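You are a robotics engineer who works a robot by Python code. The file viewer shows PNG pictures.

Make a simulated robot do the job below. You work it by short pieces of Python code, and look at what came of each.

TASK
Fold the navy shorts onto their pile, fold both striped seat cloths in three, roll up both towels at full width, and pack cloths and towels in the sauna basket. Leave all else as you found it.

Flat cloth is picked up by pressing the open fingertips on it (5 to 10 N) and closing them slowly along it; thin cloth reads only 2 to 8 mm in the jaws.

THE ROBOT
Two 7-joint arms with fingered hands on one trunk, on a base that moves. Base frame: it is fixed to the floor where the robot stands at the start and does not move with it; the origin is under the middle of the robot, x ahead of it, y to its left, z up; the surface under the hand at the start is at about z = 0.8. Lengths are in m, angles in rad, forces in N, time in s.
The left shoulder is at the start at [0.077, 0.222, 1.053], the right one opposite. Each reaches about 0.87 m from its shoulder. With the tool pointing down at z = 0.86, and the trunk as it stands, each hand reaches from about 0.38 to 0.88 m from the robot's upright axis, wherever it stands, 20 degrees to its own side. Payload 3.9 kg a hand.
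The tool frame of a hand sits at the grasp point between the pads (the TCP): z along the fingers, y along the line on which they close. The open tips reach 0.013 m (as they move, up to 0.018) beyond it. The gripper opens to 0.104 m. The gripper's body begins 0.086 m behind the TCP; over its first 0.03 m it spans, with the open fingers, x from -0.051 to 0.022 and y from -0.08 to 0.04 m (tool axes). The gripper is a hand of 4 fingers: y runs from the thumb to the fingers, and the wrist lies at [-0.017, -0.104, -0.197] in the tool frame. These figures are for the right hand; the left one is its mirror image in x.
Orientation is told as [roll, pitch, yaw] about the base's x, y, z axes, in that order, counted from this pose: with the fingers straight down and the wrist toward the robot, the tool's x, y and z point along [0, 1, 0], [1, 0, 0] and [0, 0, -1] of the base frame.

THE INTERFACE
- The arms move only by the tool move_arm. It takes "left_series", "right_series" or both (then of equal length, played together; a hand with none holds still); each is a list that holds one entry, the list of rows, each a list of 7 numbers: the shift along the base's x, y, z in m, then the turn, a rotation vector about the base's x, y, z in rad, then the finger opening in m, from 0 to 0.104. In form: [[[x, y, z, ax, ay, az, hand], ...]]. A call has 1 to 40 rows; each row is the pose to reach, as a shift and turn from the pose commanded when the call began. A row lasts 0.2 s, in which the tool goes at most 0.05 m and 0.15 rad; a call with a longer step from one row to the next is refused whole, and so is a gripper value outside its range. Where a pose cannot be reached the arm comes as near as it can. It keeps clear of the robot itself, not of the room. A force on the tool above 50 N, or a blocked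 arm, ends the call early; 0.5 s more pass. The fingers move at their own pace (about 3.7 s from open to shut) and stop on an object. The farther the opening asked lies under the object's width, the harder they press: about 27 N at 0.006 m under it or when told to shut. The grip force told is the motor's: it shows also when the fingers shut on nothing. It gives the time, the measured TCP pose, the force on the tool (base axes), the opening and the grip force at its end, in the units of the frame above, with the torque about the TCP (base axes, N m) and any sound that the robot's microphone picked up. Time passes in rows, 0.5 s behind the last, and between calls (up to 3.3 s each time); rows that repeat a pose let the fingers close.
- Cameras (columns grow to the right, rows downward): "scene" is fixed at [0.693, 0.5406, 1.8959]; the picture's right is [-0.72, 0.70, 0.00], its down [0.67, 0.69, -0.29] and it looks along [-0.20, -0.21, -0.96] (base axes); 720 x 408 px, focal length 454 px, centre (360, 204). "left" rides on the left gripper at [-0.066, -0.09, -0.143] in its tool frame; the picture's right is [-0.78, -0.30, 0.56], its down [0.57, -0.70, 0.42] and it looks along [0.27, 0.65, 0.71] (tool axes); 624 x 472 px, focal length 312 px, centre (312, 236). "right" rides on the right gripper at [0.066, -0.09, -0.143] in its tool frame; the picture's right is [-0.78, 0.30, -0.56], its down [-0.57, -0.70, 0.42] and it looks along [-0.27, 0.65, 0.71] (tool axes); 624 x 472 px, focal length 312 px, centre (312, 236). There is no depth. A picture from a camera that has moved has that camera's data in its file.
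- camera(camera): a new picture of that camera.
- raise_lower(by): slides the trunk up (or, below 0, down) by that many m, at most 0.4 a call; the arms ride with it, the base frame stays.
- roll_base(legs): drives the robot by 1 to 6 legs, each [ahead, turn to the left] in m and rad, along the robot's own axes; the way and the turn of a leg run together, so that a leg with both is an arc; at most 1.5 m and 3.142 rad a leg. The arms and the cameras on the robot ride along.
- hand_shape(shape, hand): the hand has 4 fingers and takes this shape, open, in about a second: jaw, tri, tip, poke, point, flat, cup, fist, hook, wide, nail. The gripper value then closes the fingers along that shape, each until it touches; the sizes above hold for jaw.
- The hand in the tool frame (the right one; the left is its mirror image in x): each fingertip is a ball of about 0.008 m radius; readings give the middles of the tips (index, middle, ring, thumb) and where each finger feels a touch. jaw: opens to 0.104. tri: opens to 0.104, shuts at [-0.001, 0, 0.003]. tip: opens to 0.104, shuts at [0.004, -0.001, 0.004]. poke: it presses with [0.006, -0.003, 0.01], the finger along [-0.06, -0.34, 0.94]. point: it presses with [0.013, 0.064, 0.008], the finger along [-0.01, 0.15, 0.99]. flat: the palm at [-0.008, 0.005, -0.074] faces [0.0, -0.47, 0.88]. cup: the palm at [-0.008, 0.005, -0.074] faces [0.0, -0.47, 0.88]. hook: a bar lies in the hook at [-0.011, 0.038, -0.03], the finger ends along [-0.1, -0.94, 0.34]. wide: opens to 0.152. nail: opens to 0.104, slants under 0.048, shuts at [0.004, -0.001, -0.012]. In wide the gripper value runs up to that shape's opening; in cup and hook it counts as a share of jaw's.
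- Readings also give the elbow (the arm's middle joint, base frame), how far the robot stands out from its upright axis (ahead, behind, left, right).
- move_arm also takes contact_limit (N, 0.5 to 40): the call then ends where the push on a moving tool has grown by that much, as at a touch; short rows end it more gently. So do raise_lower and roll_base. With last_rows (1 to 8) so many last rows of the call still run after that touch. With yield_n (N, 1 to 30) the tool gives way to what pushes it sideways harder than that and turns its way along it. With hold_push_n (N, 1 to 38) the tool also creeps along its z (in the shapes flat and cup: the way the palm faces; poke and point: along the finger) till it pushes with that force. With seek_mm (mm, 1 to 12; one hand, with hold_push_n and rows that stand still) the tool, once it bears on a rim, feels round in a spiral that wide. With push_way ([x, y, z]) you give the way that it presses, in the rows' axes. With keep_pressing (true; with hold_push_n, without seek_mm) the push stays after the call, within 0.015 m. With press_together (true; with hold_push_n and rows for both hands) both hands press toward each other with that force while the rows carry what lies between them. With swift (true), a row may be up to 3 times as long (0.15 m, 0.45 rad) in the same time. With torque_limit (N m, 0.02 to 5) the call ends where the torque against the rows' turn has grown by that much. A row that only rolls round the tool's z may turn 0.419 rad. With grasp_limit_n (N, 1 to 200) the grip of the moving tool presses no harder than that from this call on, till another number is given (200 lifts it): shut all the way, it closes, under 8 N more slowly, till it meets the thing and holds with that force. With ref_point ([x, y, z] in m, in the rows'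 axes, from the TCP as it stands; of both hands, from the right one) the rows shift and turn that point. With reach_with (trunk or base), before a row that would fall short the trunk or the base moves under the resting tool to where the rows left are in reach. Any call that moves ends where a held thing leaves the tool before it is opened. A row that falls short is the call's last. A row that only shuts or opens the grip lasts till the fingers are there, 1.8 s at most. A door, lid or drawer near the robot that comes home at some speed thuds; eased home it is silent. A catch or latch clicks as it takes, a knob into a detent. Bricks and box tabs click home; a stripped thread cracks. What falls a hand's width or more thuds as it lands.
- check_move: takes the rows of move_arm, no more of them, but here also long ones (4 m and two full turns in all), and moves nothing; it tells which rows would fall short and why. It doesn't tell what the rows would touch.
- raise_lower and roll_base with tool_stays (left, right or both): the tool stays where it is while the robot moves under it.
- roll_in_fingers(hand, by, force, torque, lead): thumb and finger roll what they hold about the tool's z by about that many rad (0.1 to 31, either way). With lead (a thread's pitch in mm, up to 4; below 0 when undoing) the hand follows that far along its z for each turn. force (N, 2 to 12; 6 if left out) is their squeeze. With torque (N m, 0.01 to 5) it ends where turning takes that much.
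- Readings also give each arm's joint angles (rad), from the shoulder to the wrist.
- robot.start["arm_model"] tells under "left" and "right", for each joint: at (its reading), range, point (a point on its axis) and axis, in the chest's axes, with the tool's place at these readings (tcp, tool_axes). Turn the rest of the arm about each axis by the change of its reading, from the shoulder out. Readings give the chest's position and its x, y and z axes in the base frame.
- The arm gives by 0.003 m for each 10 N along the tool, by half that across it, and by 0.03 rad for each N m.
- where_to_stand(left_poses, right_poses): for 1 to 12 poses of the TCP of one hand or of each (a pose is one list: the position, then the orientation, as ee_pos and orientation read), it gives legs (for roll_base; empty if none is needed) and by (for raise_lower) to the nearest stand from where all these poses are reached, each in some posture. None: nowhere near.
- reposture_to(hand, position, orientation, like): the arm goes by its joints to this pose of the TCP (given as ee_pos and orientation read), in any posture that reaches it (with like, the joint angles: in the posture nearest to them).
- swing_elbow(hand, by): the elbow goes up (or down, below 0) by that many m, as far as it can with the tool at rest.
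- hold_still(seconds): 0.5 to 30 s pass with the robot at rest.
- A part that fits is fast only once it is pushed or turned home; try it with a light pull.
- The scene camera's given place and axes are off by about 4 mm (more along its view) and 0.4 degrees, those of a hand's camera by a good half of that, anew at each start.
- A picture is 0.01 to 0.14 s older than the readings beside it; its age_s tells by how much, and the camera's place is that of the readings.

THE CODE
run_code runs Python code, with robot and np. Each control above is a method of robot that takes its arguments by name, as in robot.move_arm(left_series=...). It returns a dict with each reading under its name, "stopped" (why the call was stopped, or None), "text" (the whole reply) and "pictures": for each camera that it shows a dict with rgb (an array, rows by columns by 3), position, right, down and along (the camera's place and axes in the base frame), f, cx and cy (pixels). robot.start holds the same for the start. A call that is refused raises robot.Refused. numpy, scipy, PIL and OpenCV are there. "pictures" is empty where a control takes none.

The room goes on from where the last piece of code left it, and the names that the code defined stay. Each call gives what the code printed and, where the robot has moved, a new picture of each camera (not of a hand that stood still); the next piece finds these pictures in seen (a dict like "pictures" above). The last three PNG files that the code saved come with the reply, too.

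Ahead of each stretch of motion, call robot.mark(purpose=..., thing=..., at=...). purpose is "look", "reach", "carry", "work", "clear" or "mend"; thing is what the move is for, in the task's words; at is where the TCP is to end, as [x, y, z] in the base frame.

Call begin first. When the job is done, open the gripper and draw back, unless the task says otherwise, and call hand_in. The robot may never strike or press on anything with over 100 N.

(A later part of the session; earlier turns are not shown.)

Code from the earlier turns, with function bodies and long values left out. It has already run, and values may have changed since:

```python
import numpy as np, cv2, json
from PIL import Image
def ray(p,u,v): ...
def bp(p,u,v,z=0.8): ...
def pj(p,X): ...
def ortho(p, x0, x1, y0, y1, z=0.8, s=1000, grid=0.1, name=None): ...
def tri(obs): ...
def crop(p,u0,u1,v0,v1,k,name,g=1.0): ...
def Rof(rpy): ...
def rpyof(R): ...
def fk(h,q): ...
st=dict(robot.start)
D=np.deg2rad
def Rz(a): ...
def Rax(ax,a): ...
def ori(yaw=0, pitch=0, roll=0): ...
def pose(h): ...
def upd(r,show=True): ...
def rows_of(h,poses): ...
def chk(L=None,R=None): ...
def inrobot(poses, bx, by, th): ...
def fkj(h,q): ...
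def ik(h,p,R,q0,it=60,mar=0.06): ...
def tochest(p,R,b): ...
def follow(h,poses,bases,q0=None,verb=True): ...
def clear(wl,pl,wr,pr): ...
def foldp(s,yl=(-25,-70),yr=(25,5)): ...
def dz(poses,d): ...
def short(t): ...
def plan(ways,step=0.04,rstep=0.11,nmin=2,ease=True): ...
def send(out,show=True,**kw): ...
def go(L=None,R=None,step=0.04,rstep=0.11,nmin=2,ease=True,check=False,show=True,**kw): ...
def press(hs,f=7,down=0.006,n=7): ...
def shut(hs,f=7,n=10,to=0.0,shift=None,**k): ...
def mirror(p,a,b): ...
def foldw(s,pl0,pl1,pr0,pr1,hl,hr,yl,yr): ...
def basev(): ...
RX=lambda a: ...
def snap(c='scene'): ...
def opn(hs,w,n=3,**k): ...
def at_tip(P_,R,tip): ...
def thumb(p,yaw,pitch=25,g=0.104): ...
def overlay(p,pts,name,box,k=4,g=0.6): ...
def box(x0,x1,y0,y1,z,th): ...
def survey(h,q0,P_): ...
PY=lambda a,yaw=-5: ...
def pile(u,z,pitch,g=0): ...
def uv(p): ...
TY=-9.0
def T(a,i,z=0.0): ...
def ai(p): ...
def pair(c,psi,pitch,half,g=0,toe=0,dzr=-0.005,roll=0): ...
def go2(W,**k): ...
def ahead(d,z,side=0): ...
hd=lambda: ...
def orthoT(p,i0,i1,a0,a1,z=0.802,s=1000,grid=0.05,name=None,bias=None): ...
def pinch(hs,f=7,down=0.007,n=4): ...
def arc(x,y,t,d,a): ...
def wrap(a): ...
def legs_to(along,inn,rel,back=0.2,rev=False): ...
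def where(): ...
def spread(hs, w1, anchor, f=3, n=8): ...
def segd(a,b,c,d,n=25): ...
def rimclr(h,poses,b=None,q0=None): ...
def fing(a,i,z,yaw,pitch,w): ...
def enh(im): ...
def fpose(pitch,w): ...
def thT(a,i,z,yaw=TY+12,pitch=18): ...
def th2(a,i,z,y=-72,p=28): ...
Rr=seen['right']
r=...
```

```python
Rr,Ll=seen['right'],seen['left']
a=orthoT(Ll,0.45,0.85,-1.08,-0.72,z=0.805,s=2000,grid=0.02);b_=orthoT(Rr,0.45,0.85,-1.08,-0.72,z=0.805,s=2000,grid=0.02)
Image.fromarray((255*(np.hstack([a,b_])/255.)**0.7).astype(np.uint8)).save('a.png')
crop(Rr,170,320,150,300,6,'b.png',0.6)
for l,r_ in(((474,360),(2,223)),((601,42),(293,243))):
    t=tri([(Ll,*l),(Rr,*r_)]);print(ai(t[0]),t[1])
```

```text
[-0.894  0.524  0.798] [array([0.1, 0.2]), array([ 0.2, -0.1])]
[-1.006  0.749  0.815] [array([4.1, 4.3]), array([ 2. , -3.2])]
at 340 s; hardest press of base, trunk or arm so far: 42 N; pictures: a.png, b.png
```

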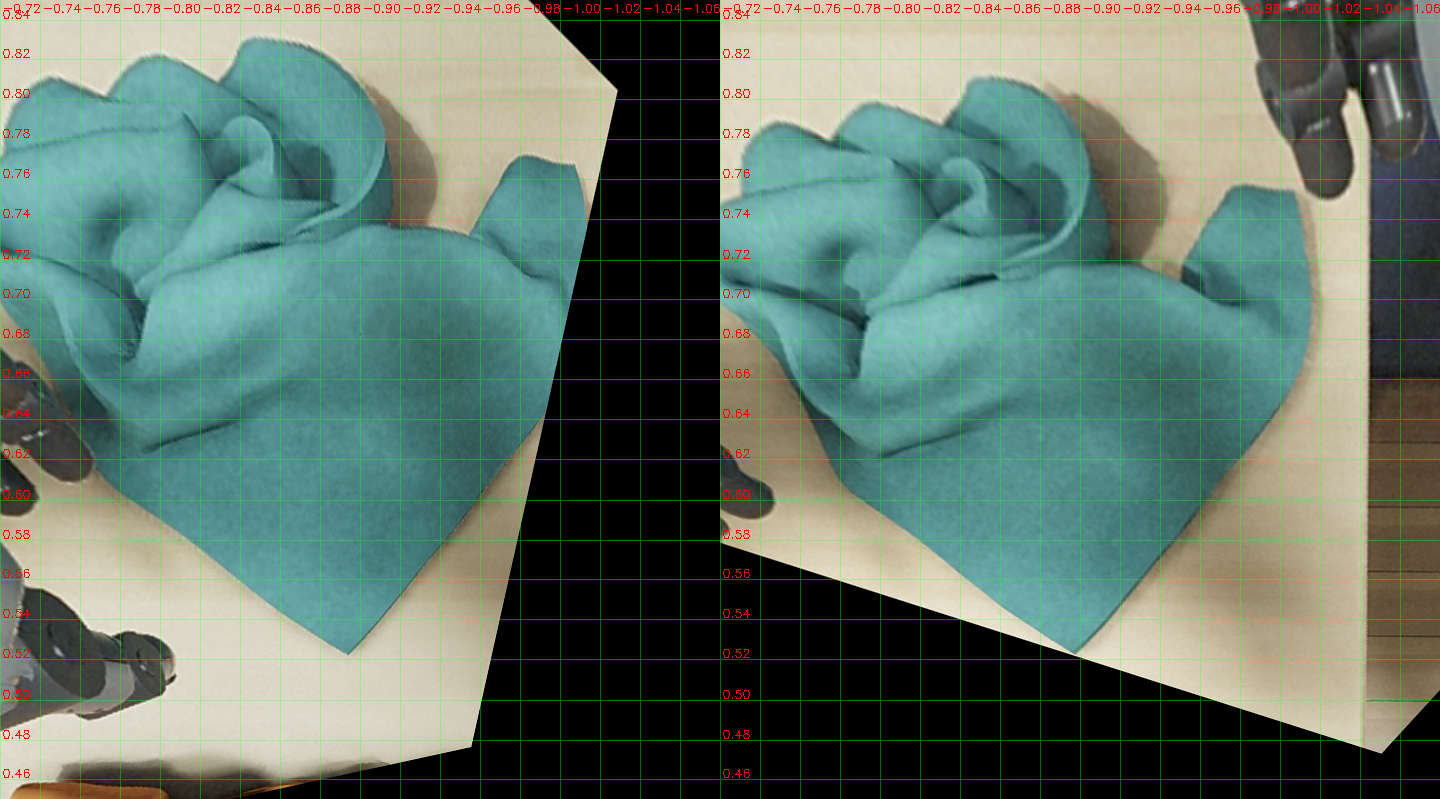

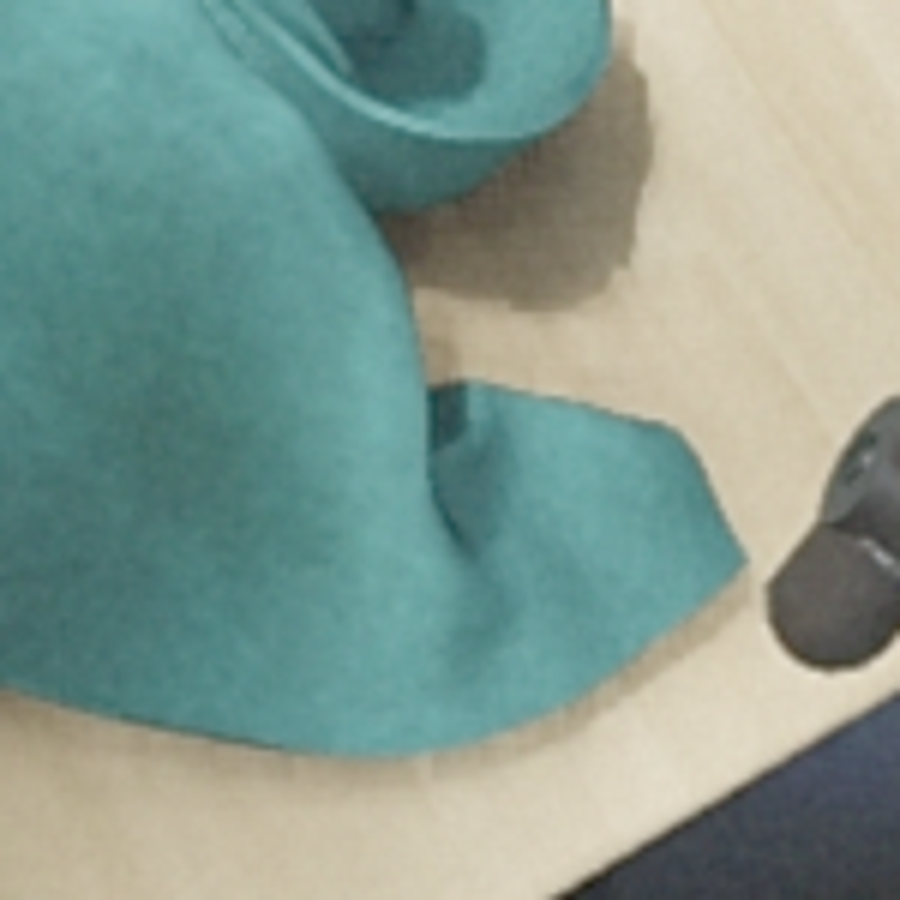

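```python
import inspect
print(where())
print({k:(v if k not in ('text','pictures') else None) for k,v in st.items()})
```

```text
base [-0.647  0.052] rel -8.6 chest 1.1123 elbows [-0.517  0.45   1.08 ] [-1.148  0.19   1.194]
None
{'stopped': None, 'text': None, 'time_s': 340.5, 'left_ee_pos': [0.4034, -0.9045, 0.9004], 'left_orientation': [0.004, 0.0, 0.361], 'left_force': [-0.1, -0.3, 0.3], 'left_moment': [0.03, 0.02, 0.0], 'left_gripper_width': 0.0502, 'left_grip_force': 0.0, 'left_shape': 'jaw', 'left_fingertips': [[-0.0097, 0.0324, 0.0037], [0.011, 0.0332, 0.0042], [0.0316, 0.0335, 0.0008], [0.0002, -0.0347, 0.0035]], 'left_joint angles': [1.41, 0.258, -1.312, 1.689, 0.918, -1.995, 2.255], 'left_elbow': [0.3641, -0.5809, 1.08], 'right_ee_pos': [0.4466, -1.1435, 0.9501], 'right_orientation': [0.003, 0.005, 0.368], 'right_force': [0.2, 0.1, -0.4], 'right_moment': [0.01, -0.01, 0.01], 'right_gripper_width': 0.0491, 'right_grip_force': 0.0, 'right_shape': 'jaw', 'right_fingertips': [[0.0097, 0.0317, 0.0043], [-0.0112, 0.0322, 0.004], [-0.0322, 0.032, 0.0013], [-0.0017, -0.034, 0.0035]], 'right_joint angles': [1.426, 1.531, -1.426, 1.721, 1.962, -0.824, -0.281], 'right_elbow': [0.009, -1.163, 1.194], 'trunk travel left (down, up)': [-0.565, 0.375], 'robot x, y, heading': [-0.0498, -0.6472, -0.308], 'stands out': [0.7, 0.24, 0.29, 0.55], 'chest position': [-0.0512, -0.6476, 1.1123], 'chest axes': [[0.9525, -0.3044, -0.0003], [0.3044, 0.9525, 0.0], [0.0002, -0.0001, 1.0]], 'pictures': None, 'arm_model': {'left': {'at': [0.36896, 1.0259, 0.13456, 2.26683, 0.9985, -1.77483, 0.62081], 'range': [[-1.15192, 2.96706], [-0.40143, 2.56563], [-2.56563, 2.56563], [0.03491, 2.51327], [-2.86234, 2.86234], [-2.00713, 2.00713], [-3.00197, 3.00197]], 'point': [[0.0698, 0.1535, 0.0001],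 [0.0772, 0.2226, 0.0014], [0.1006, 0.2955, -0.0394], [0.1818, 0.4646, -0.1211], [0.2608, 0.4215, -0.0527], [0.4076, 0.3408, 0.1189], [0.4411, 0.3408, 0.0752]], 'axis': [[0.0, -0.9553, -0.2955], [0.9327, -0.1066, 0.3447], [-0.2698, -0.8404, 0.4701], [0.3625, -0.541, -0.7589], [-0.5116, 0.5652, -0.6472], [-0.4586, -0.8166, -0.3506], [-0.6079, 0.0005, 0.794]], 'slides': [False, False, False, False, False, False, False], 'tcp': [0.5136, 0.3237, -0.0768], 'tool_axes': [[-0.0041, 1.0, -0.0037], [1.0, 0.0041, 0.0076], [0.0076, -0.0037, -1.0]]}, 'right': {'at': [1.0732, 1.21091, -0.56793, 1.74463, -1.95861, 1.50587, -2.47907], 'range': [[-1.15192, 2.96706], [-0.40143, 2.56563], [-2.56563, 2.56563], [0.03491, 2.51327], [-2.86234, 2.86234], [-2.00713, 2.00713], [-3.00197, 3.00197]], 'point': [[0.0698, -0.1536, 0.0001], [0.0879, -0.2199, 0.0103], [0.1346, -0.2929, 0.0063], [0.2668, -0.449, 0.0094], [0.3597, -0.4045, 0.0558], [0.485, -0.214, 0.1301], [0.5179, -0.2141, 0.086]], 'axis': [[0.0, -0.9553, 0.2955], [-0.4772, -0.2597, -0.8396], [0.5387, -0.8412, -0.0461], [-0.3286, -0.2602, 0.9079], [0.6709, 0.6123, 0.4183], [-0.4912, 0.7895, -0.368], [0.5979, -0.0017, -0.8016]], 'slides': [False, False, False, False, False, False, False], 'tcp': [0.5885, -0.1975, -0.0669], 'tool_axes': [[0.0024, 1.0, -0.0003], [1.0, -0.0024, -0.0049], [-0.0049, -0.0003, -1.0]]}}, "left joints allow a turn about the tool's z of": [4.189, -0.873], "right joints allow a turn about the tool's z of": [3.491, -1.571], 'left_mean force': [0.21, -0.22, 1.49], 'right_mean force': [0.37, 0.34, -0.49], 'left hand out of reach, approached as far as the arm can': 'row 1', 'stopped in row 2 (left hand)': 'the held thing left the tool; the commanded pose is now the measured one', 'the left forearm leant on something, up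 to 45 N': '', 'hardest press of base, trunk or arm so far': '42 N', 'stops so far': 1, 'stopped in row 7 (left hand)': 'the arm was blocked (forearm on something outside); the commanded pose is now the measured one', 'the left forearm leant on something, up to 6 N': '', 'right_touch': [None, None, None, [0.0038, -0.0274, 0.013]], 'stopped in row 1 (right hand)': 'the held thing left the tool; the commanded pose is now the measured one', 'left_touch': [None, [0.0118, 0.0555, 0.0128], None, None]}
at 340 s; hardest press of base, trunk or arm so far: 42 N; pictures: none, as the robot has not moved
```

```python
pl=snap('left');pr=snap('right');ps=snap('scene')
Image.fromarray(pl['rgb']).save('a.png');Image.fromarray(pr['rgb']).save('b.png');Image.fromarray(ps['rgb']).save('c.png')
```

```text
at 340 s; hardest press of base, trunk or arm so far: 42 N; pictures: a.png, b.png, c.png
```

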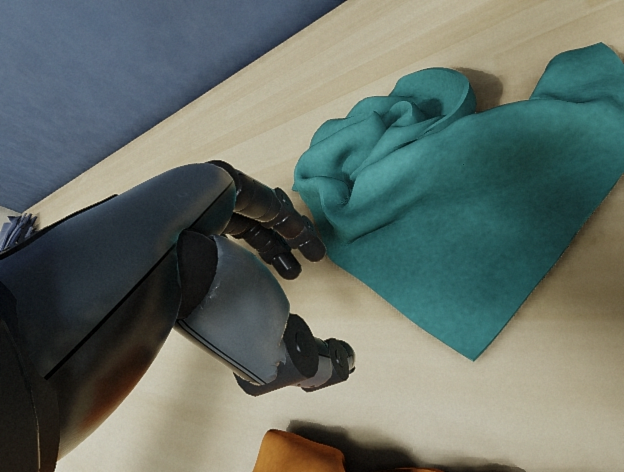

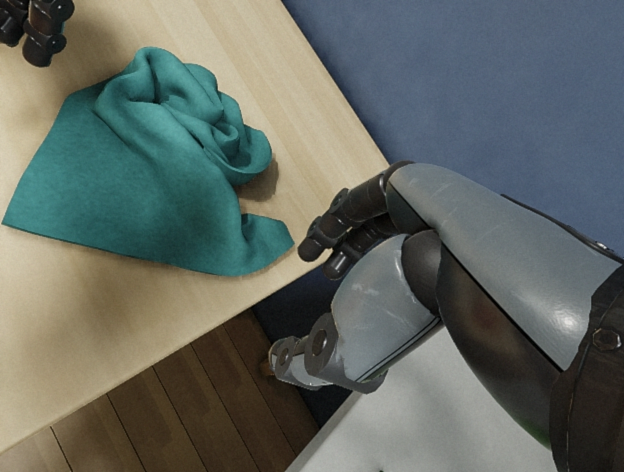

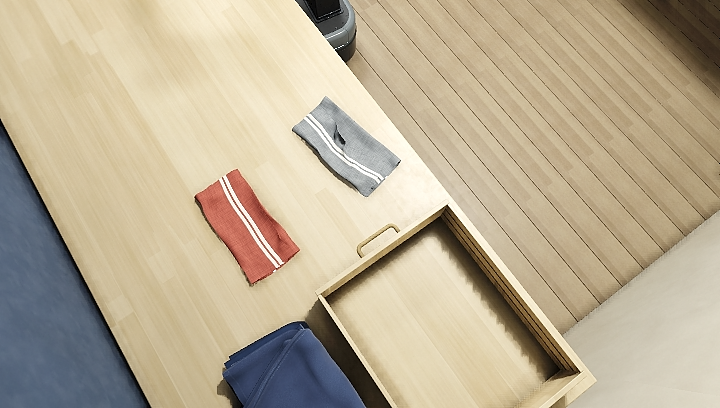

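```python
a=orthoT(pl,0.45,0.9,-1.08,-0.65,z=0.805,s=1500)
b=orthoT(pr,0.45,0.9,-1.08,-0.65,z=0.805,s=1500)
Image.fromarray(np.hstack([a,b])).save('a.png')
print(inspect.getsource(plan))
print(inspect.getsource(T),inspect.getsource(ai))
X,e=tri([(pl,601,43),(pr,293,243)]);print(ai(X),e)
X,e=tri([(pl,474,361),(pr,2,222)]);print(ai(X),e)
```

```text
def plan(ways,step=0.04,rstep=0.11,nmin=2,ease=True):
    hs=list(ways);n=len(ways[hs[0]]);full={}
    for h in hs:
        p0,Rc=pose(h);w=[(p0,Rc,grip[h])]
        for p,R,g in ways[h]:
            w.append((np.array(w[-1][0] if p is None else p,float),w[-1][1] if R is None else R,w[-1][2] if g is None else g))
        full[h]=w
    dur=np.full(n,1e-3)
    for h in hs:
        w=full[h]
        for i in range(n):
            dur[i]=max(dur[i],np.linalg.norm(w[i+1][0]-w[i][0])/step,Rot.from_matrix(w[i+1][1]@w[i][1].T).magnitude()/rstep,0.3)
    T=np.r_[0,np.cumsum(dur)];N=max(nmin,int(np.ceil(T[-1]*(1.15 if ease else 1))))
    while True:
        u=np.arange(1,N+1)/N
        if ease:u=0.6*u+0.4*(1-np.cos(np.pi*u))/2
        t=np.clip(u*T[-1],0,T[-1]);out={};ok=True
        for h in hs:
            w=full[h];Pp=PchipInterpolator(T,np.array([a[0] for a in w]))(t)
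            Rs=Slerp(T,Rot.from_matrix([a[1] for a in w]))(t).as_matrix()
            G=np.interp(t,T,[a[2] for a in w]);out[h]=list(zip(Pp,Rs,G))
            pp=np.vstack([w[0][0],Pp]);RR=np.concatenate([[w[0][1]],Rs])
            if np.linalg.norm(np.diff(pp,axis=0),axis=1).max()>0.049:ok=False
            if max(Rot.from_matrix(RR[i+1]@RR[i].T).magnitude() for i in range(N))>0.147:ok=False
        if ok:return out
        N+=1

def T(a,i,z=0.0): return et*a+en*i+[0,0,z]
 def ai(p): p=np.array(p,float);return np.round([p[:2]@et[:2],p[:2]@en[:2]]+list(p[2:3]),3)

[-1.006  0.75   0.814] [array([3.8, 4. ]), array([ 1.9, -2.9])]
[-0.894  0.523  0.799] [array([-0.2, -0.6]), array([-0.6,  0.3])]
at 340 s; hardest press of base, trunk or arm so far: 42 N; pictures: a.png
```

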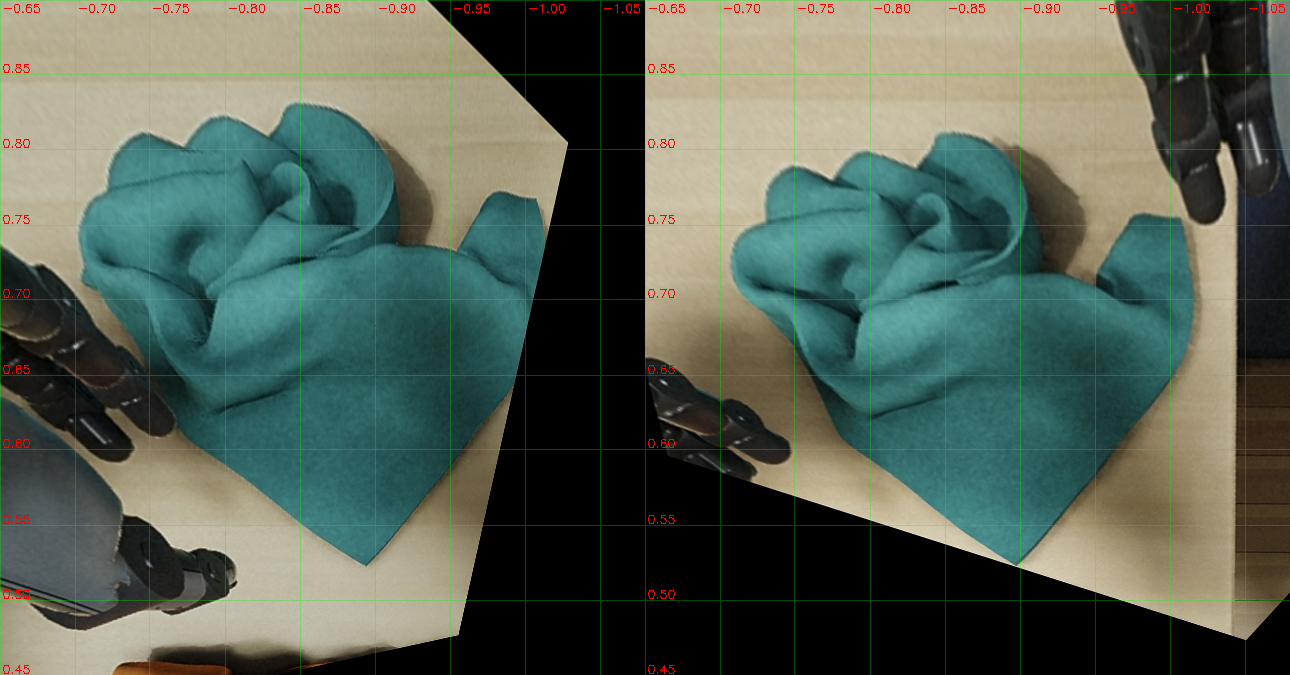

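```python
crop(pr,180,320,170,300,7,'a.png',0.7)
crop(pl,500,624,20,150,7,'b.png',0.7)
```

```text
at 340 s; hardest press of base, trunk or arm so far: 42 N; pictures: a.png, b.png
```

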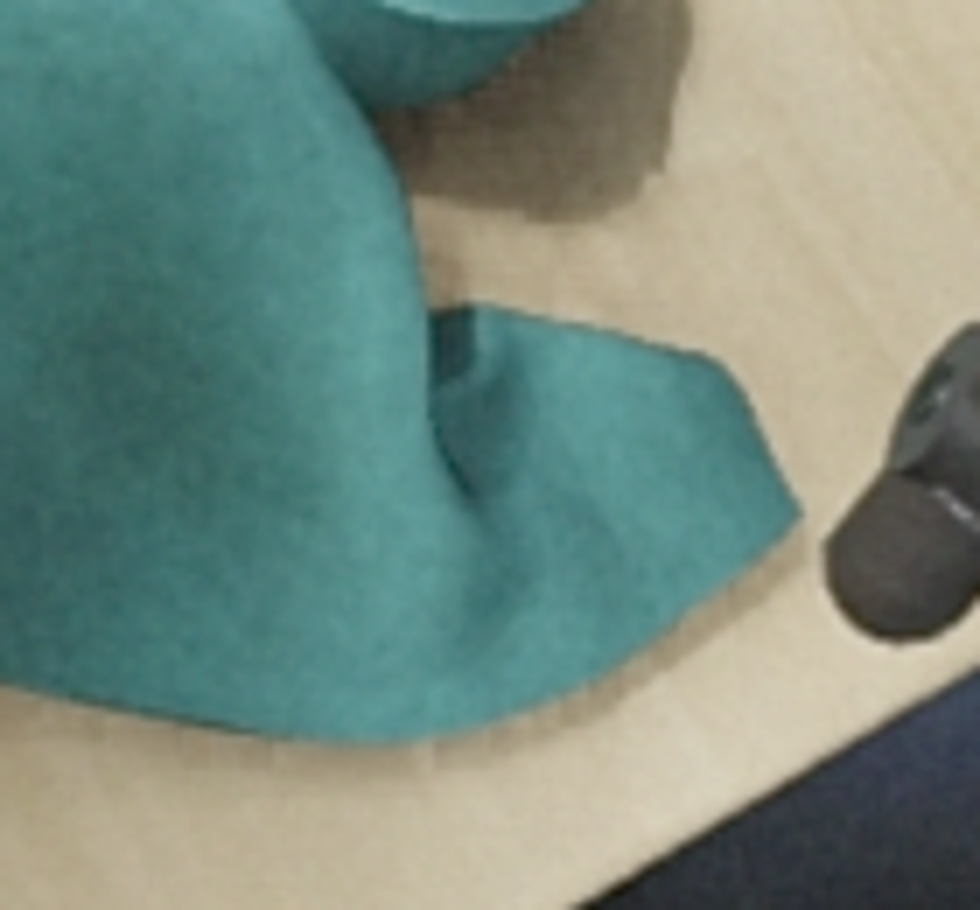

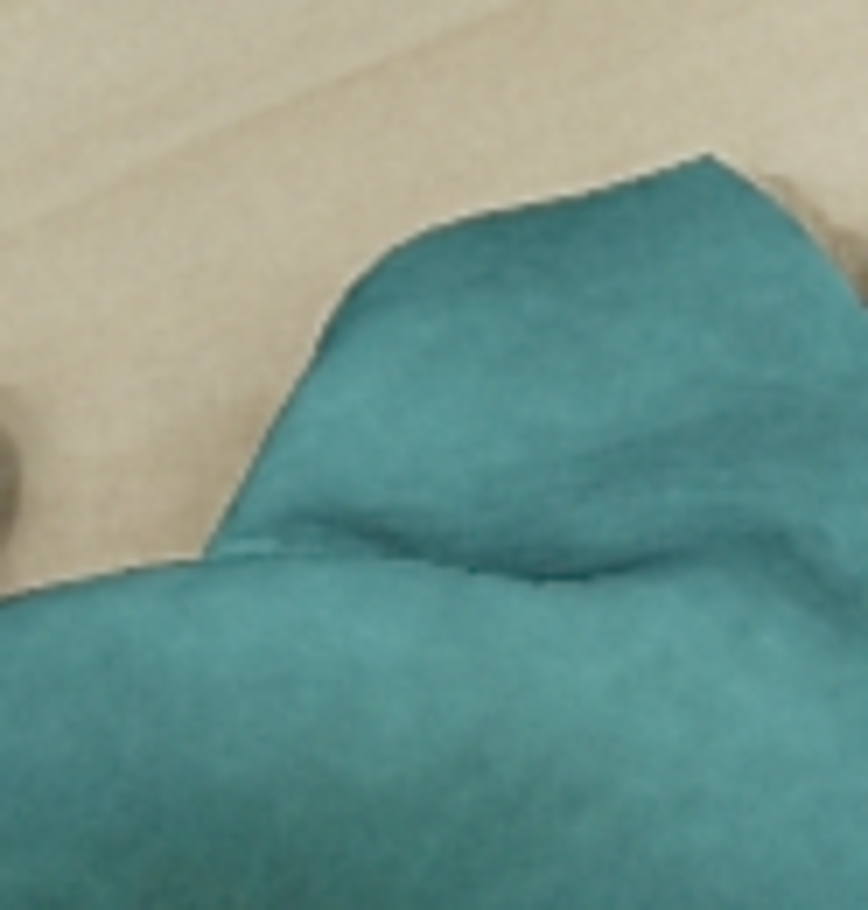

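```python
def fl(yaw): # forward, left in (along,in) for table-relative yaw
    return np.array([np.sin(D(yaw)),np.cos(D(yaw))]),np.array([np.cos(D(yaw)),-np.sin(D(yaw))])
f,l=fl(50);cl=np.array([-0.894,0.523])+f*0.035-l*0.028;print(cl)
cr=np.array([-0.981,0.725])
RL=ori(TY+50);RR=ori(TY+85)
WL=[(T(*cl,0.87),RL,0.035),(T(*cl,0.829),RL,0.035)]
WR=[(T(*cr,0.88),RR,0.03),(T(*cr,0.826),RR,0.03)]
go(L=WL,R=WR,check='only')
for h,W in(('left',WL),('right',WR)):
    o=follow(h,plan({h:W})[h],basev(),None,verb=False)
    q,e,w=o[-1];print(h,np.round(q,2),e,[ai(x) for x in w])
```

```text
[-0.8851865   0.56694681]
CHECK 12 right hand would fall short: row 9, 10, 11, 12 (row 9: the arm is stretched; short by 0.012 m and 0.087 rad; no clear posture reaches the last pose from here; it does with the base 0.1 m ahead and 0.0 to the left; it does with the tool turned by [-0.122, -0.506, 0.0] rad about the base axes; with reach_with the robot looks for a place from which the rows are in reach)
left [ 1.49 -0.12 -1.44  1.02  1.05 -1.87  2.43] 7.222754656977571e-05 [array([-0.506,  0.144,  1.112]), array([-0.446,  0.174,  1.13 ]), array([-0.489,  0.247,  1.114]), array([-0.616,  0.402,  1.072]), array([-0.722,  0.432,  1.047]), array([-0.955,  0.487,  1.026]), array([-0.929,  0.508,  0.982])]
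right [ 1.35  0.43 -0.65  0.22  1.59 -1.55 -1.66] 0.020997767918337094 [array([-0.81 ,  0.098,  1.112]), array([-0.877,  0.107,  1.125]), array([-0.917,  0.181,  1.104]), array([-0.987,  0.37 ,  1.068]), array([-1.017,  0.478,  1.055]), array([-1.078,  0.708,  1.027]), array([-1.046,  0.713,  0.983])]
at 340 s; hardest press of base, trunk or arm so far: 42 N; pictures: scene
```

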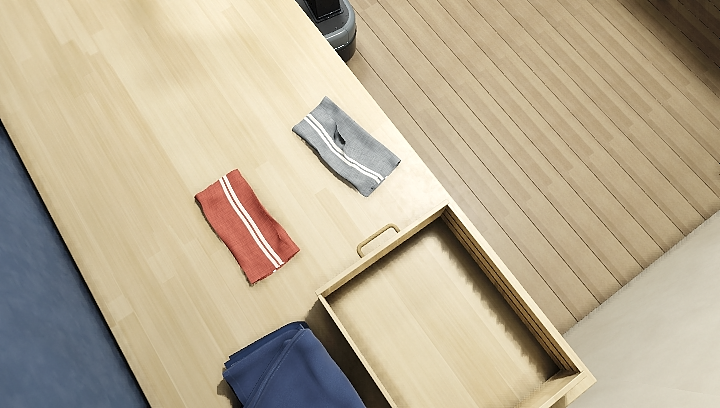

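```python
for yaw,roll in((80,-10),(75,-10),(75,-6),(80,-14)):
    RR=ori(TY+yaw,0,roll)
    WR=[(T(*cr,0.88),RR,0.03),(T(*cr,0.815),RR,0.03)]
    o=follow('right',plan({'right':WR})['right'],basev(),None,verb=False)
    q,e,w=o[-1];print(yaw,roll,np.round(q,2),round(e,4),ai(w[3]),ai(w[5]))
    go(L=WL,R=WR,check='only')
```

```text
80 -10 [ 1.27  0.75 -1.21  0.76  2.14 -1.18 -1.53] 0.0002 [-1.033  0.35   1.089] [-1.081  0.69   1.011]
CHECK 12 every row is in reach
75 -10 [ 1.26  0.82 -1.23  0.88  2.13 -1.08 -1.4 ] 0.0001 [-1.048  0.34   1.091] [-1.078  0.681  1.011]
CHECK 11 every row is in reach
75 -6 [ 1.29  0.72 -1.21  0.7   2.14 -1.2  -1.43] 0.0003 [-1.024  0.356  1.089] [-1.081  0.694  1.012]
CHECK 11 every row is in reach
80 -14 [ 1.24  0.84 -1.22  0.93  2.13 -1.07 -1.51] 0.0001 [-1.055  0.334  1.09 ] [-1.079  0.676  1.01 ]
CHECK 12 every row is in reach
at 340 s; hardest press of base, trunk or arm so far: 42 N; pictures: scene
```

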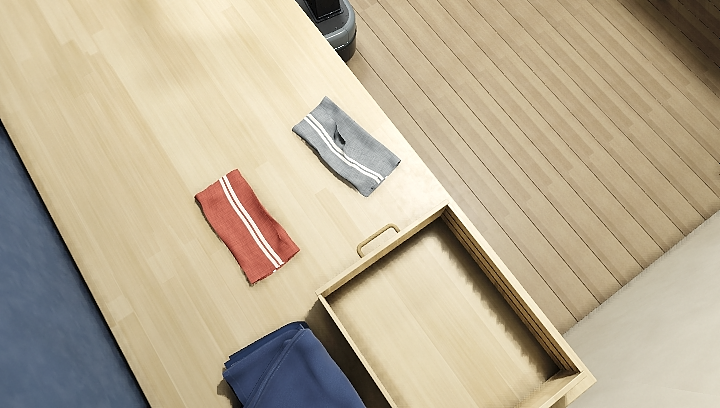

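```python
RR=ori(TY+80,0,-10);cr=np.array([-0.981,0.726])
robot.mark(purpose='reach',thing='teal towel',at=T(*cl,0.82).tolist())
WL=[(T(*cl,0.87),RL,0.035),(T(*cl,0.835),RL,0.035)]
WR=[(T(*cr,0.88),RR,0.03),(T(*cr,0.832),RR,0.03)]
r=go(L=WL,R=WR,check=True)
```

```text
t 343.2 stopped: None base [-0.0498, -0.6472, -0.308] chest z 1.1116
  left [0.4221, -0.9632, 0.8343] [-0.  0. 41.] F [-0.3, -0.2, 0.1] w 0.0359 g 0.0
  right [0.5644, -1.0829, 0.8314] [-10.  -0.  71.] F [0.7, 0.2, -0.9] w 0.029 g 0.1
at 343 s; hardest press of base, trunk or arm so far: 42 N; pictures: scene, right, left
```

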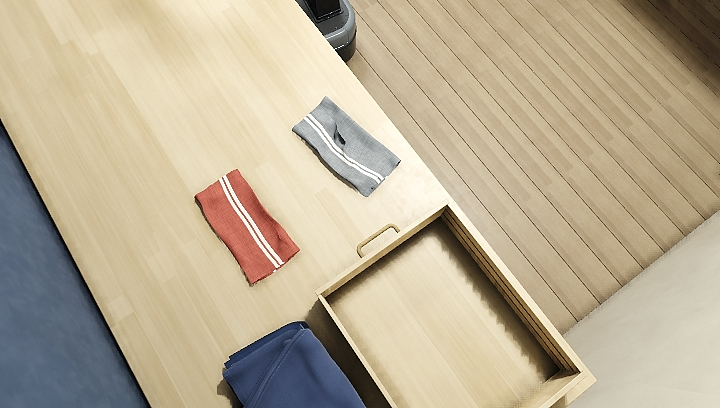

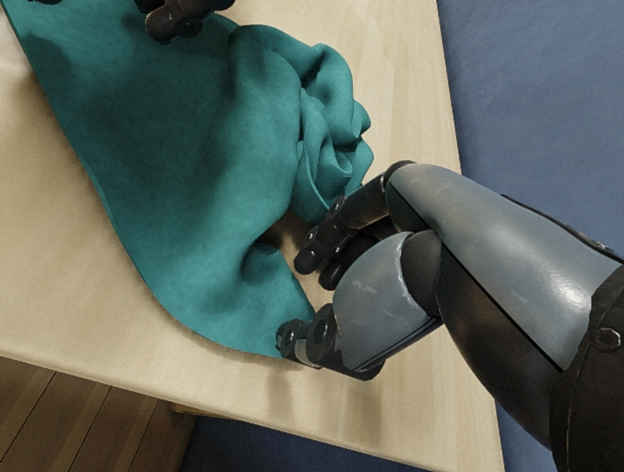

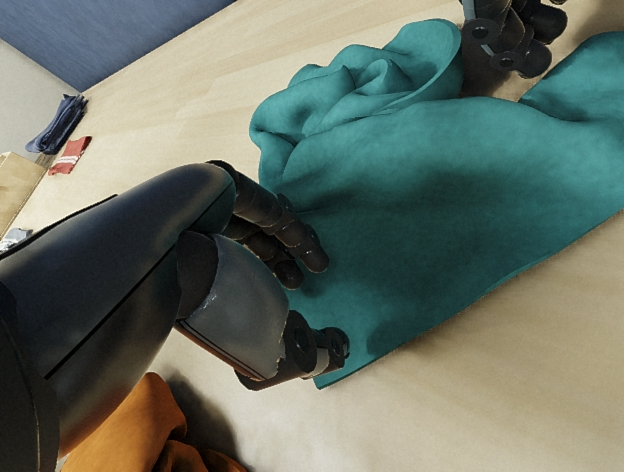

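```python
def tipsw(h):
    p,R=pose(h);p=np.array(st[h+'_ee_pos']);return [p+R@np.array(t) for t in st[h+'_fingertips']]
def showland(h,p,name,dz,d=None,box=(200,420,180,420),k=4):
    im=np.ascontiguousarray(p['rgb']).copy();u0,u1,v0,v1=box
    im=np.array(Image.fromarray(((im[v0:v1,u0:u1]/255.)**0.7*255).astype(np.uint8)).resize(((u1-u0)*k,(v1-v0)*k),Image.BICUBIC))
    for t in tipsw(h):
        a=pj(p,t);b=pj(p,np.array([t[0],t[1],dz])+(0 if d is None else d))
        A=tuple(int(x) for x in((a-[u0,v0])*k));B=tuple(int(x) for x in((b-[u0,v0])*k))
        cv2.line(im,A,B,(255,255,0),1);cv2.circle(im,B,5,(255,0,0),-1)
        print(h,ai(t))
    Image.fromarray(im).save(name)
showland('left',seen['left'],'a.png',0.804);showland('right',seen['right'],'b.png',0.804)
orthoT(seen['right'],0.62,0.82,-1.06,-0.86,z=0.806,s=3000,grid=0.02,name='c.png');
```

```text
left [-0.872  0.59   0.83 ]
left [-0.859  0.575  0.83 ]
left [-0.846  0.559  0.833]
left [-0.906  0.551  0.832]
right [-0.957  0.722  0.826]
right [-0.962  0.742  0.829]
right [-0.964  0.763  0.836]
right [-1.005  0.724  0.828]
at 343 s; hardest press of base, trunk or arm so far: 42 N; pictures: a.png, b.png, c.png
```

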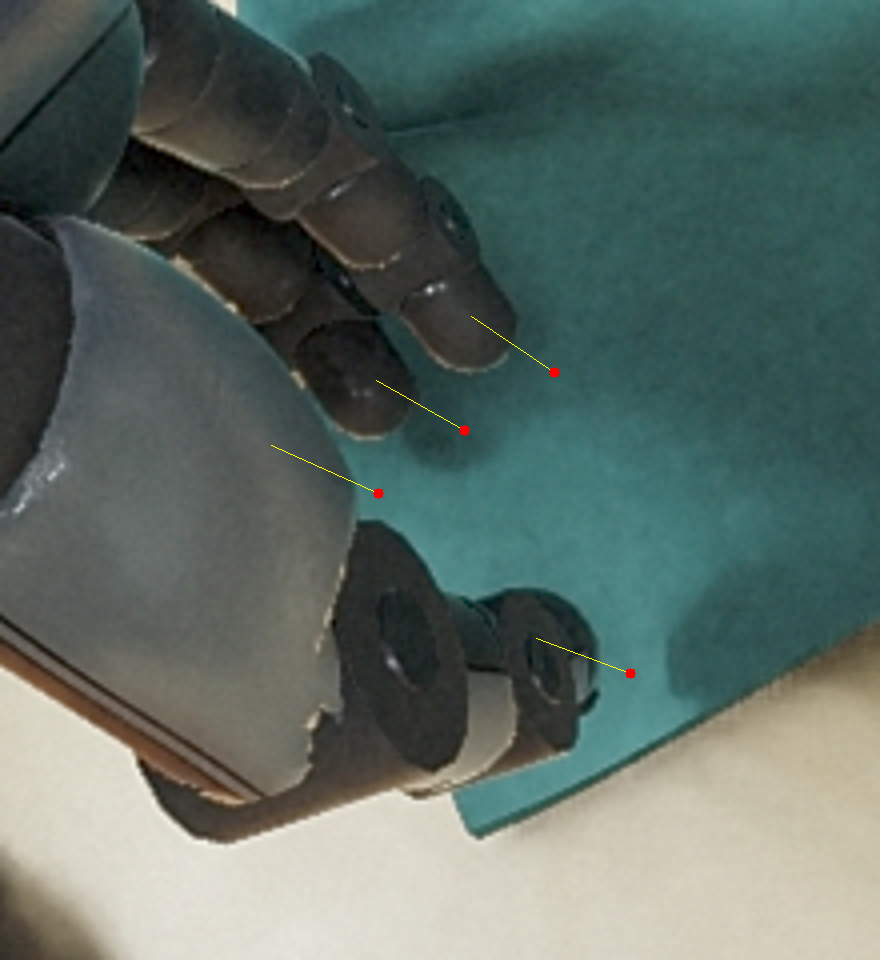

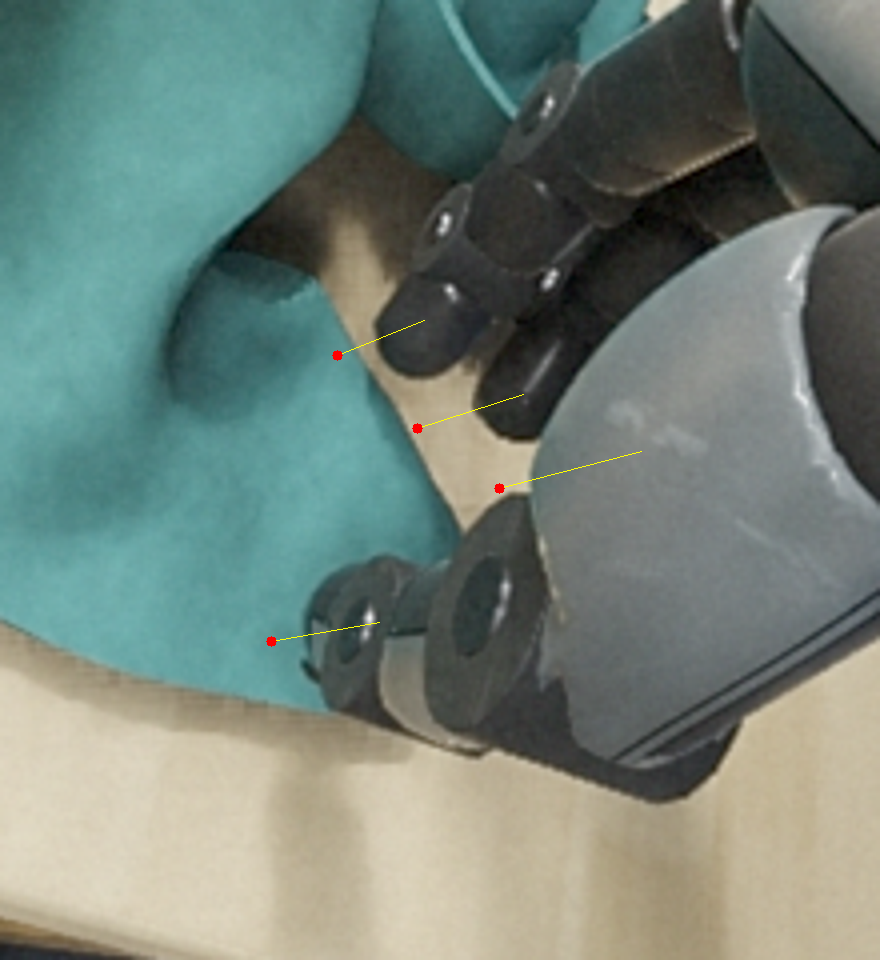

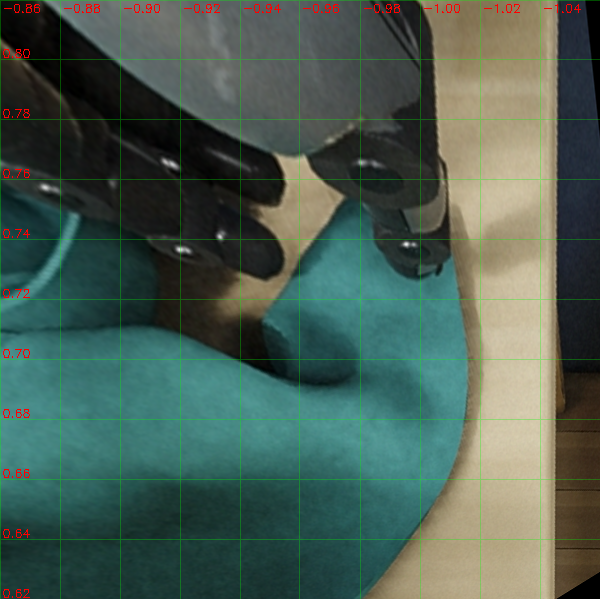

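```python
r=go(L=[(T(*cl,0.828),RL,0.035)],R=[(T(-0.982,0.718,0.823),RR,0.03)],show=False)
print(pinch(['left','right']))
print(st['left_touch'],st['right_touch'])
```

```text
t 345.7 stopped: None base [-0.0498, -0.6472, -0.308] chest z 1.1116
  left [0.4216, -0.962, 0.8193] [-0. -0. 41.] F [1.0, -0.7, 8.1] w 0.033 g 0.1
  right [0.5568, -1.0815, 0.8147] [-10.  -1.  71.] F [-0.5, -0.1, 7.6] w 0.0321 g 0.1
t 348.0 stopped: None base [-0.0498, -0.6472, -0.308] chest z 1.1116
  left [0.4216, -0.9625, 0.8188] [-0. -0. 41.] F [0.5, -1.1, 7.9] w 0.0107 g 26.9
  right [0.557, -1.0806, 0.815] [-10.  -1.  71.] F [0.9, 1.5, 8.9] w 0.008 g 27.2
True
[None, [0.0118, 0.0555, 0.0128], None, None] [None, None, None, [0.0038, -0.0274, 0.013]]
at 348 s; hardest press of base, trunk or arm so far: 42 N; pictures: scene, right, left
```

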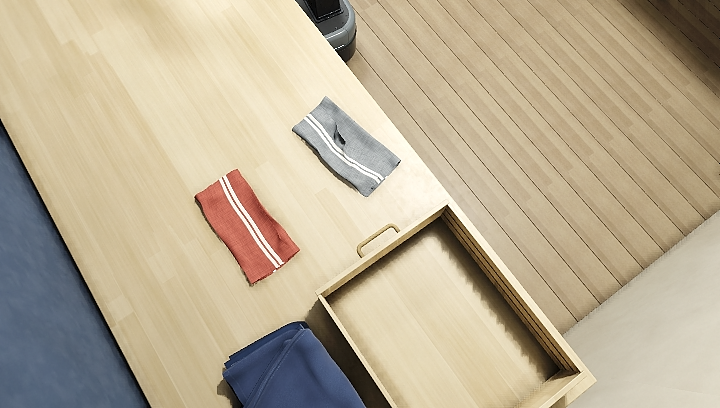

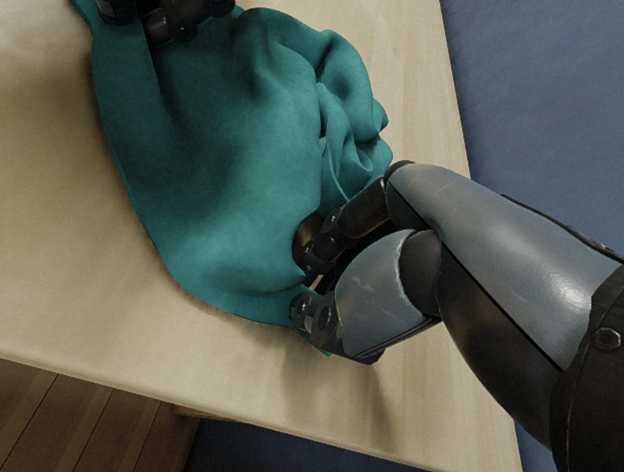

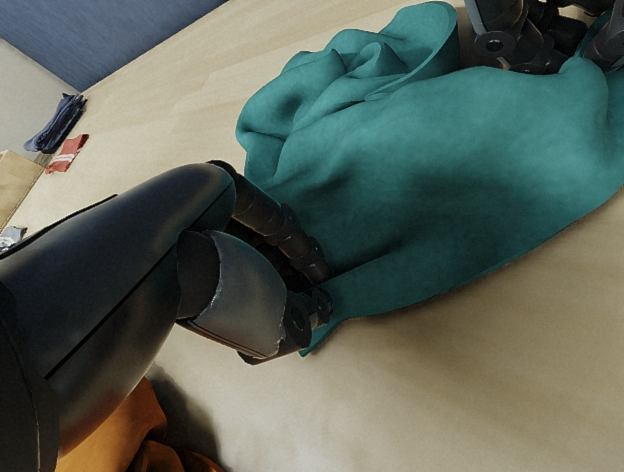

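```python
W=[(( T(-0.883,0.568,0.87),RL,0),(T(-0.98,0.72,0.865),RR,0)),
   pair(T(-0.87,0.64,0.98),TY+40,5,0.095,toe=10),
   pair(T(-0.78,0.62,1.08),TY+12,15,0.10,toe=6),
   pair(T(-0.735,0.60,1.13),TY-8.6,25,0.102,toe=4)]
go2(W,check='only')
for i,h in enumerate(('left','right')):
    o=follow(h,plan({h:[w[i] for w in W]})[h],basev(),None,verb=False)
    q,e,w=o[-1];print(h,np.round(q,2),round(e,4),ai(w[3]),ai(w[5]))
```

```text
CHECK 18 every row is in reach
left [ 1.83  1.43 -1.47  2.41  0.87 -1.22  1.52] 0.0 [-0.246  0.349  1.25 ] [-0.584  0.445  1.265]
right [ 1.82  1.46 -1.48  2.42  0.86 -1.2   1.52] 0.0 [-1.123  0.208  1.246] [-0.834  0.407  1.26 ]
at 348 s; hardest press of base, trunk or arm so far: 42 N; pictures: scene
```

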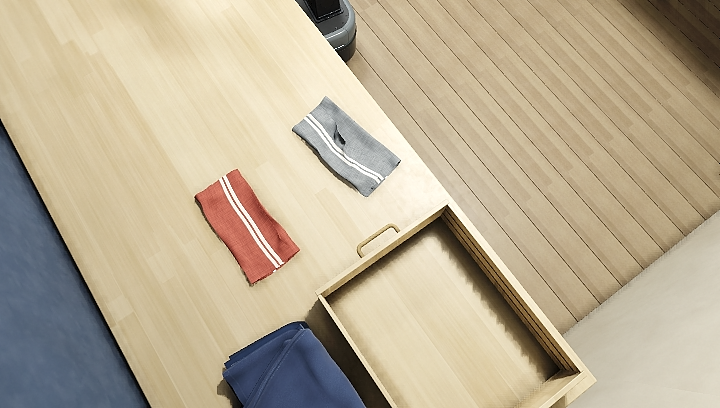

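```python
W[-1]=pair(T(-0.74,0.635,1.13),TY-8.6,25,0.10,toe=4);W[-2]=pair(T(-0.78,0.64,1.08),TY+12,15,0.098,toe=6)
robot.mark(purpose='carry',thing='teal towel',at=T(-0.64,0.62,1.38).tolist())
r=go2(W,check=True,step=0.035)
if r and not r['stopped']:
    r=upd(robot.raise_lower(by=0.25))
```

```text
t 352.3 stopped: None base [-0.0498, -0.6472, -0.308] chest z 1.1116
  left [0.5428, -0.7353, 1.1253] [  2. -25. -22.] F [-0.3, -1.1, -1.3] w 0.0055 g 26.1
  right [0.4823, -0.9277, 1.1185] [ -2. -25. -13.] F [0.7, 0.5, -0.9] w 0.0048 g 27.7
t 356.2 stopped: None base [-0.0498, -0.6472, -0.308] chest z 1.362
  left [0.5432, -0.7348, 1.3747] [  2. -25. -22.] F [-0.4, -0.9, -0.9] w 0.0055 g 26.6
  right [0.4826, -0.9272, 1.3681] [ -2. -25. -13.] F [0.5, 0.0, -0.8] w 0.0048 g 26.8
at 356 s; hardest press of base, trunk or arm so far: 42 N; pictures: scene, right, left
```

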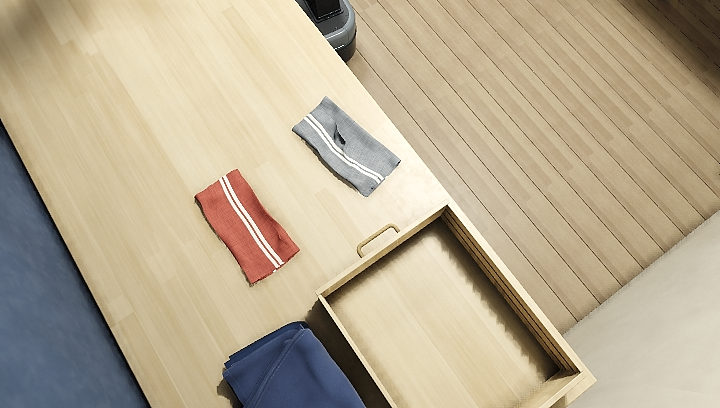

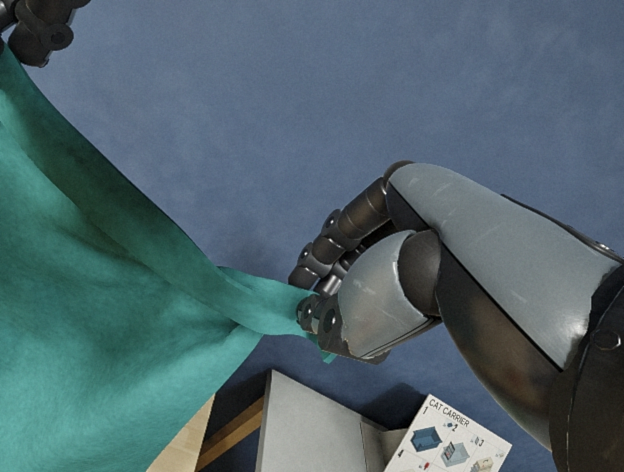

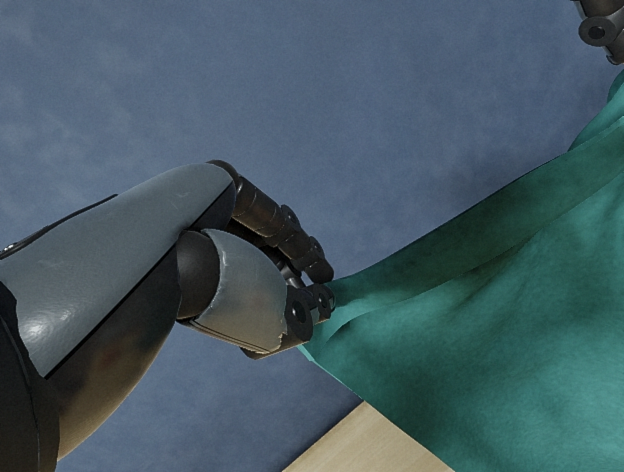

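```python
lg=legs_to(-0.17,-0.47,0,back=0.3,rev=True);print(lg)
robot.mark(purpose='carry',thing='teal towel',at=T(-0.07,0.12,1.45).tolist())
r=upd(robot.raise_lower(by=0.08),False)
r=upd(robot.roll_base(legs=lg));where()
```

```text
[[-0.3, -0.7395761067499526], [-0.42564129099350007, 0], [0, 0.8904964740704626]]
t 365.9 stopped: None base [-0.4993, -0.0697, -0.18] chest z 1.4426
  left [0.1032, -0.0792, 1.4554] [  2. -25. -15.] F [-0.2, -1.0, -1.2] w 0.0042 g 27.2
  right [0.0684, -0.2781, 1.4487] [ -2. -25.  -5.] F [0.5, 0.5, -1.0] w 0.0008 g 27.4
base [-0.147 -0.482] rel -1.3 chest 1.4426 elbows [ 0.276 -0.222  1.585] [-0.589 -0.242  1.57 ]
at 366 s; hardest press of base, trunk or arm so far: 42 N; pictures: scene, right, left
```

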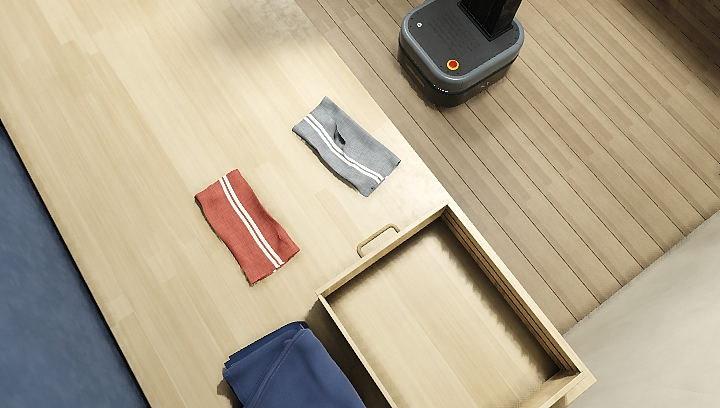

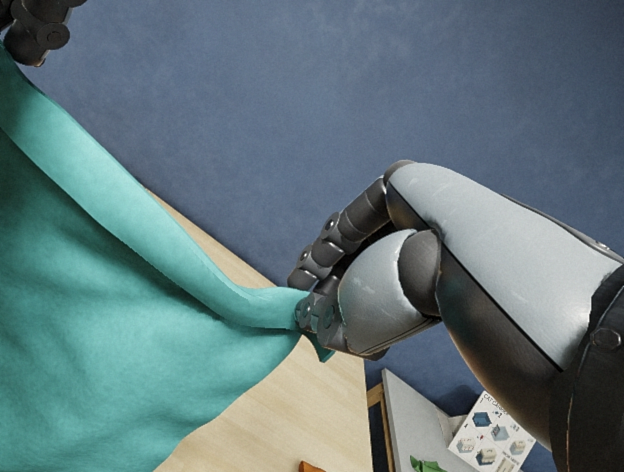

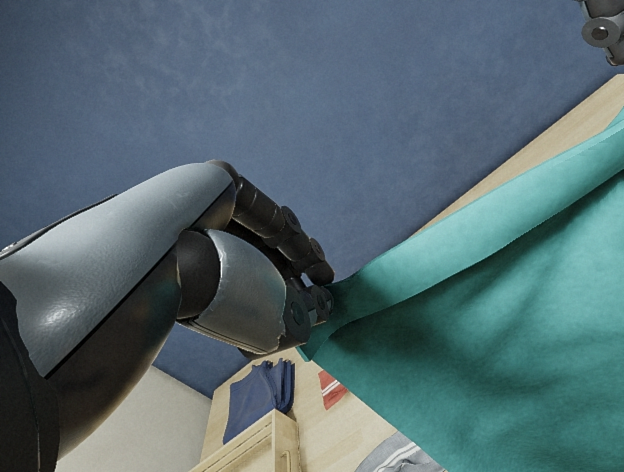

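```python
robot.mark(purpose='carry',thing='teal towel',at=T(-0.055,0.13,0.92).tolist())
r=upd(robot.raise_lower(by=-0.3),False)
r=go2([pair(T(-0.162,0.125,0.93),TY,20,0.106,toe=2)],check=True,step=0.035);where()
```

```text
t 373.2 stopped: None base [-0.4993, -0.0697, -0.18] chest z 1.1424
  left [0.1149, -0.0755, 0.9289] [  0. -20. -11.] F [-0.6, -2.3, -0.9] w 0.0042 g 27.3
  right [0.0817, -0.2844, 0.9235] [ -1. -20.  -6.] F [1.1, 2.4, -0.7] w 0.0008 g 26.5
base [-0.147 -0.482] rel -1.3 chest 1.1424 elbows [ 0.266 -0.175  1.193] [-0.581 -0.199  1.177]
at 373 s; hardest press of base, trunk or arm so far: 42 N; pictures: scene, right, left
```

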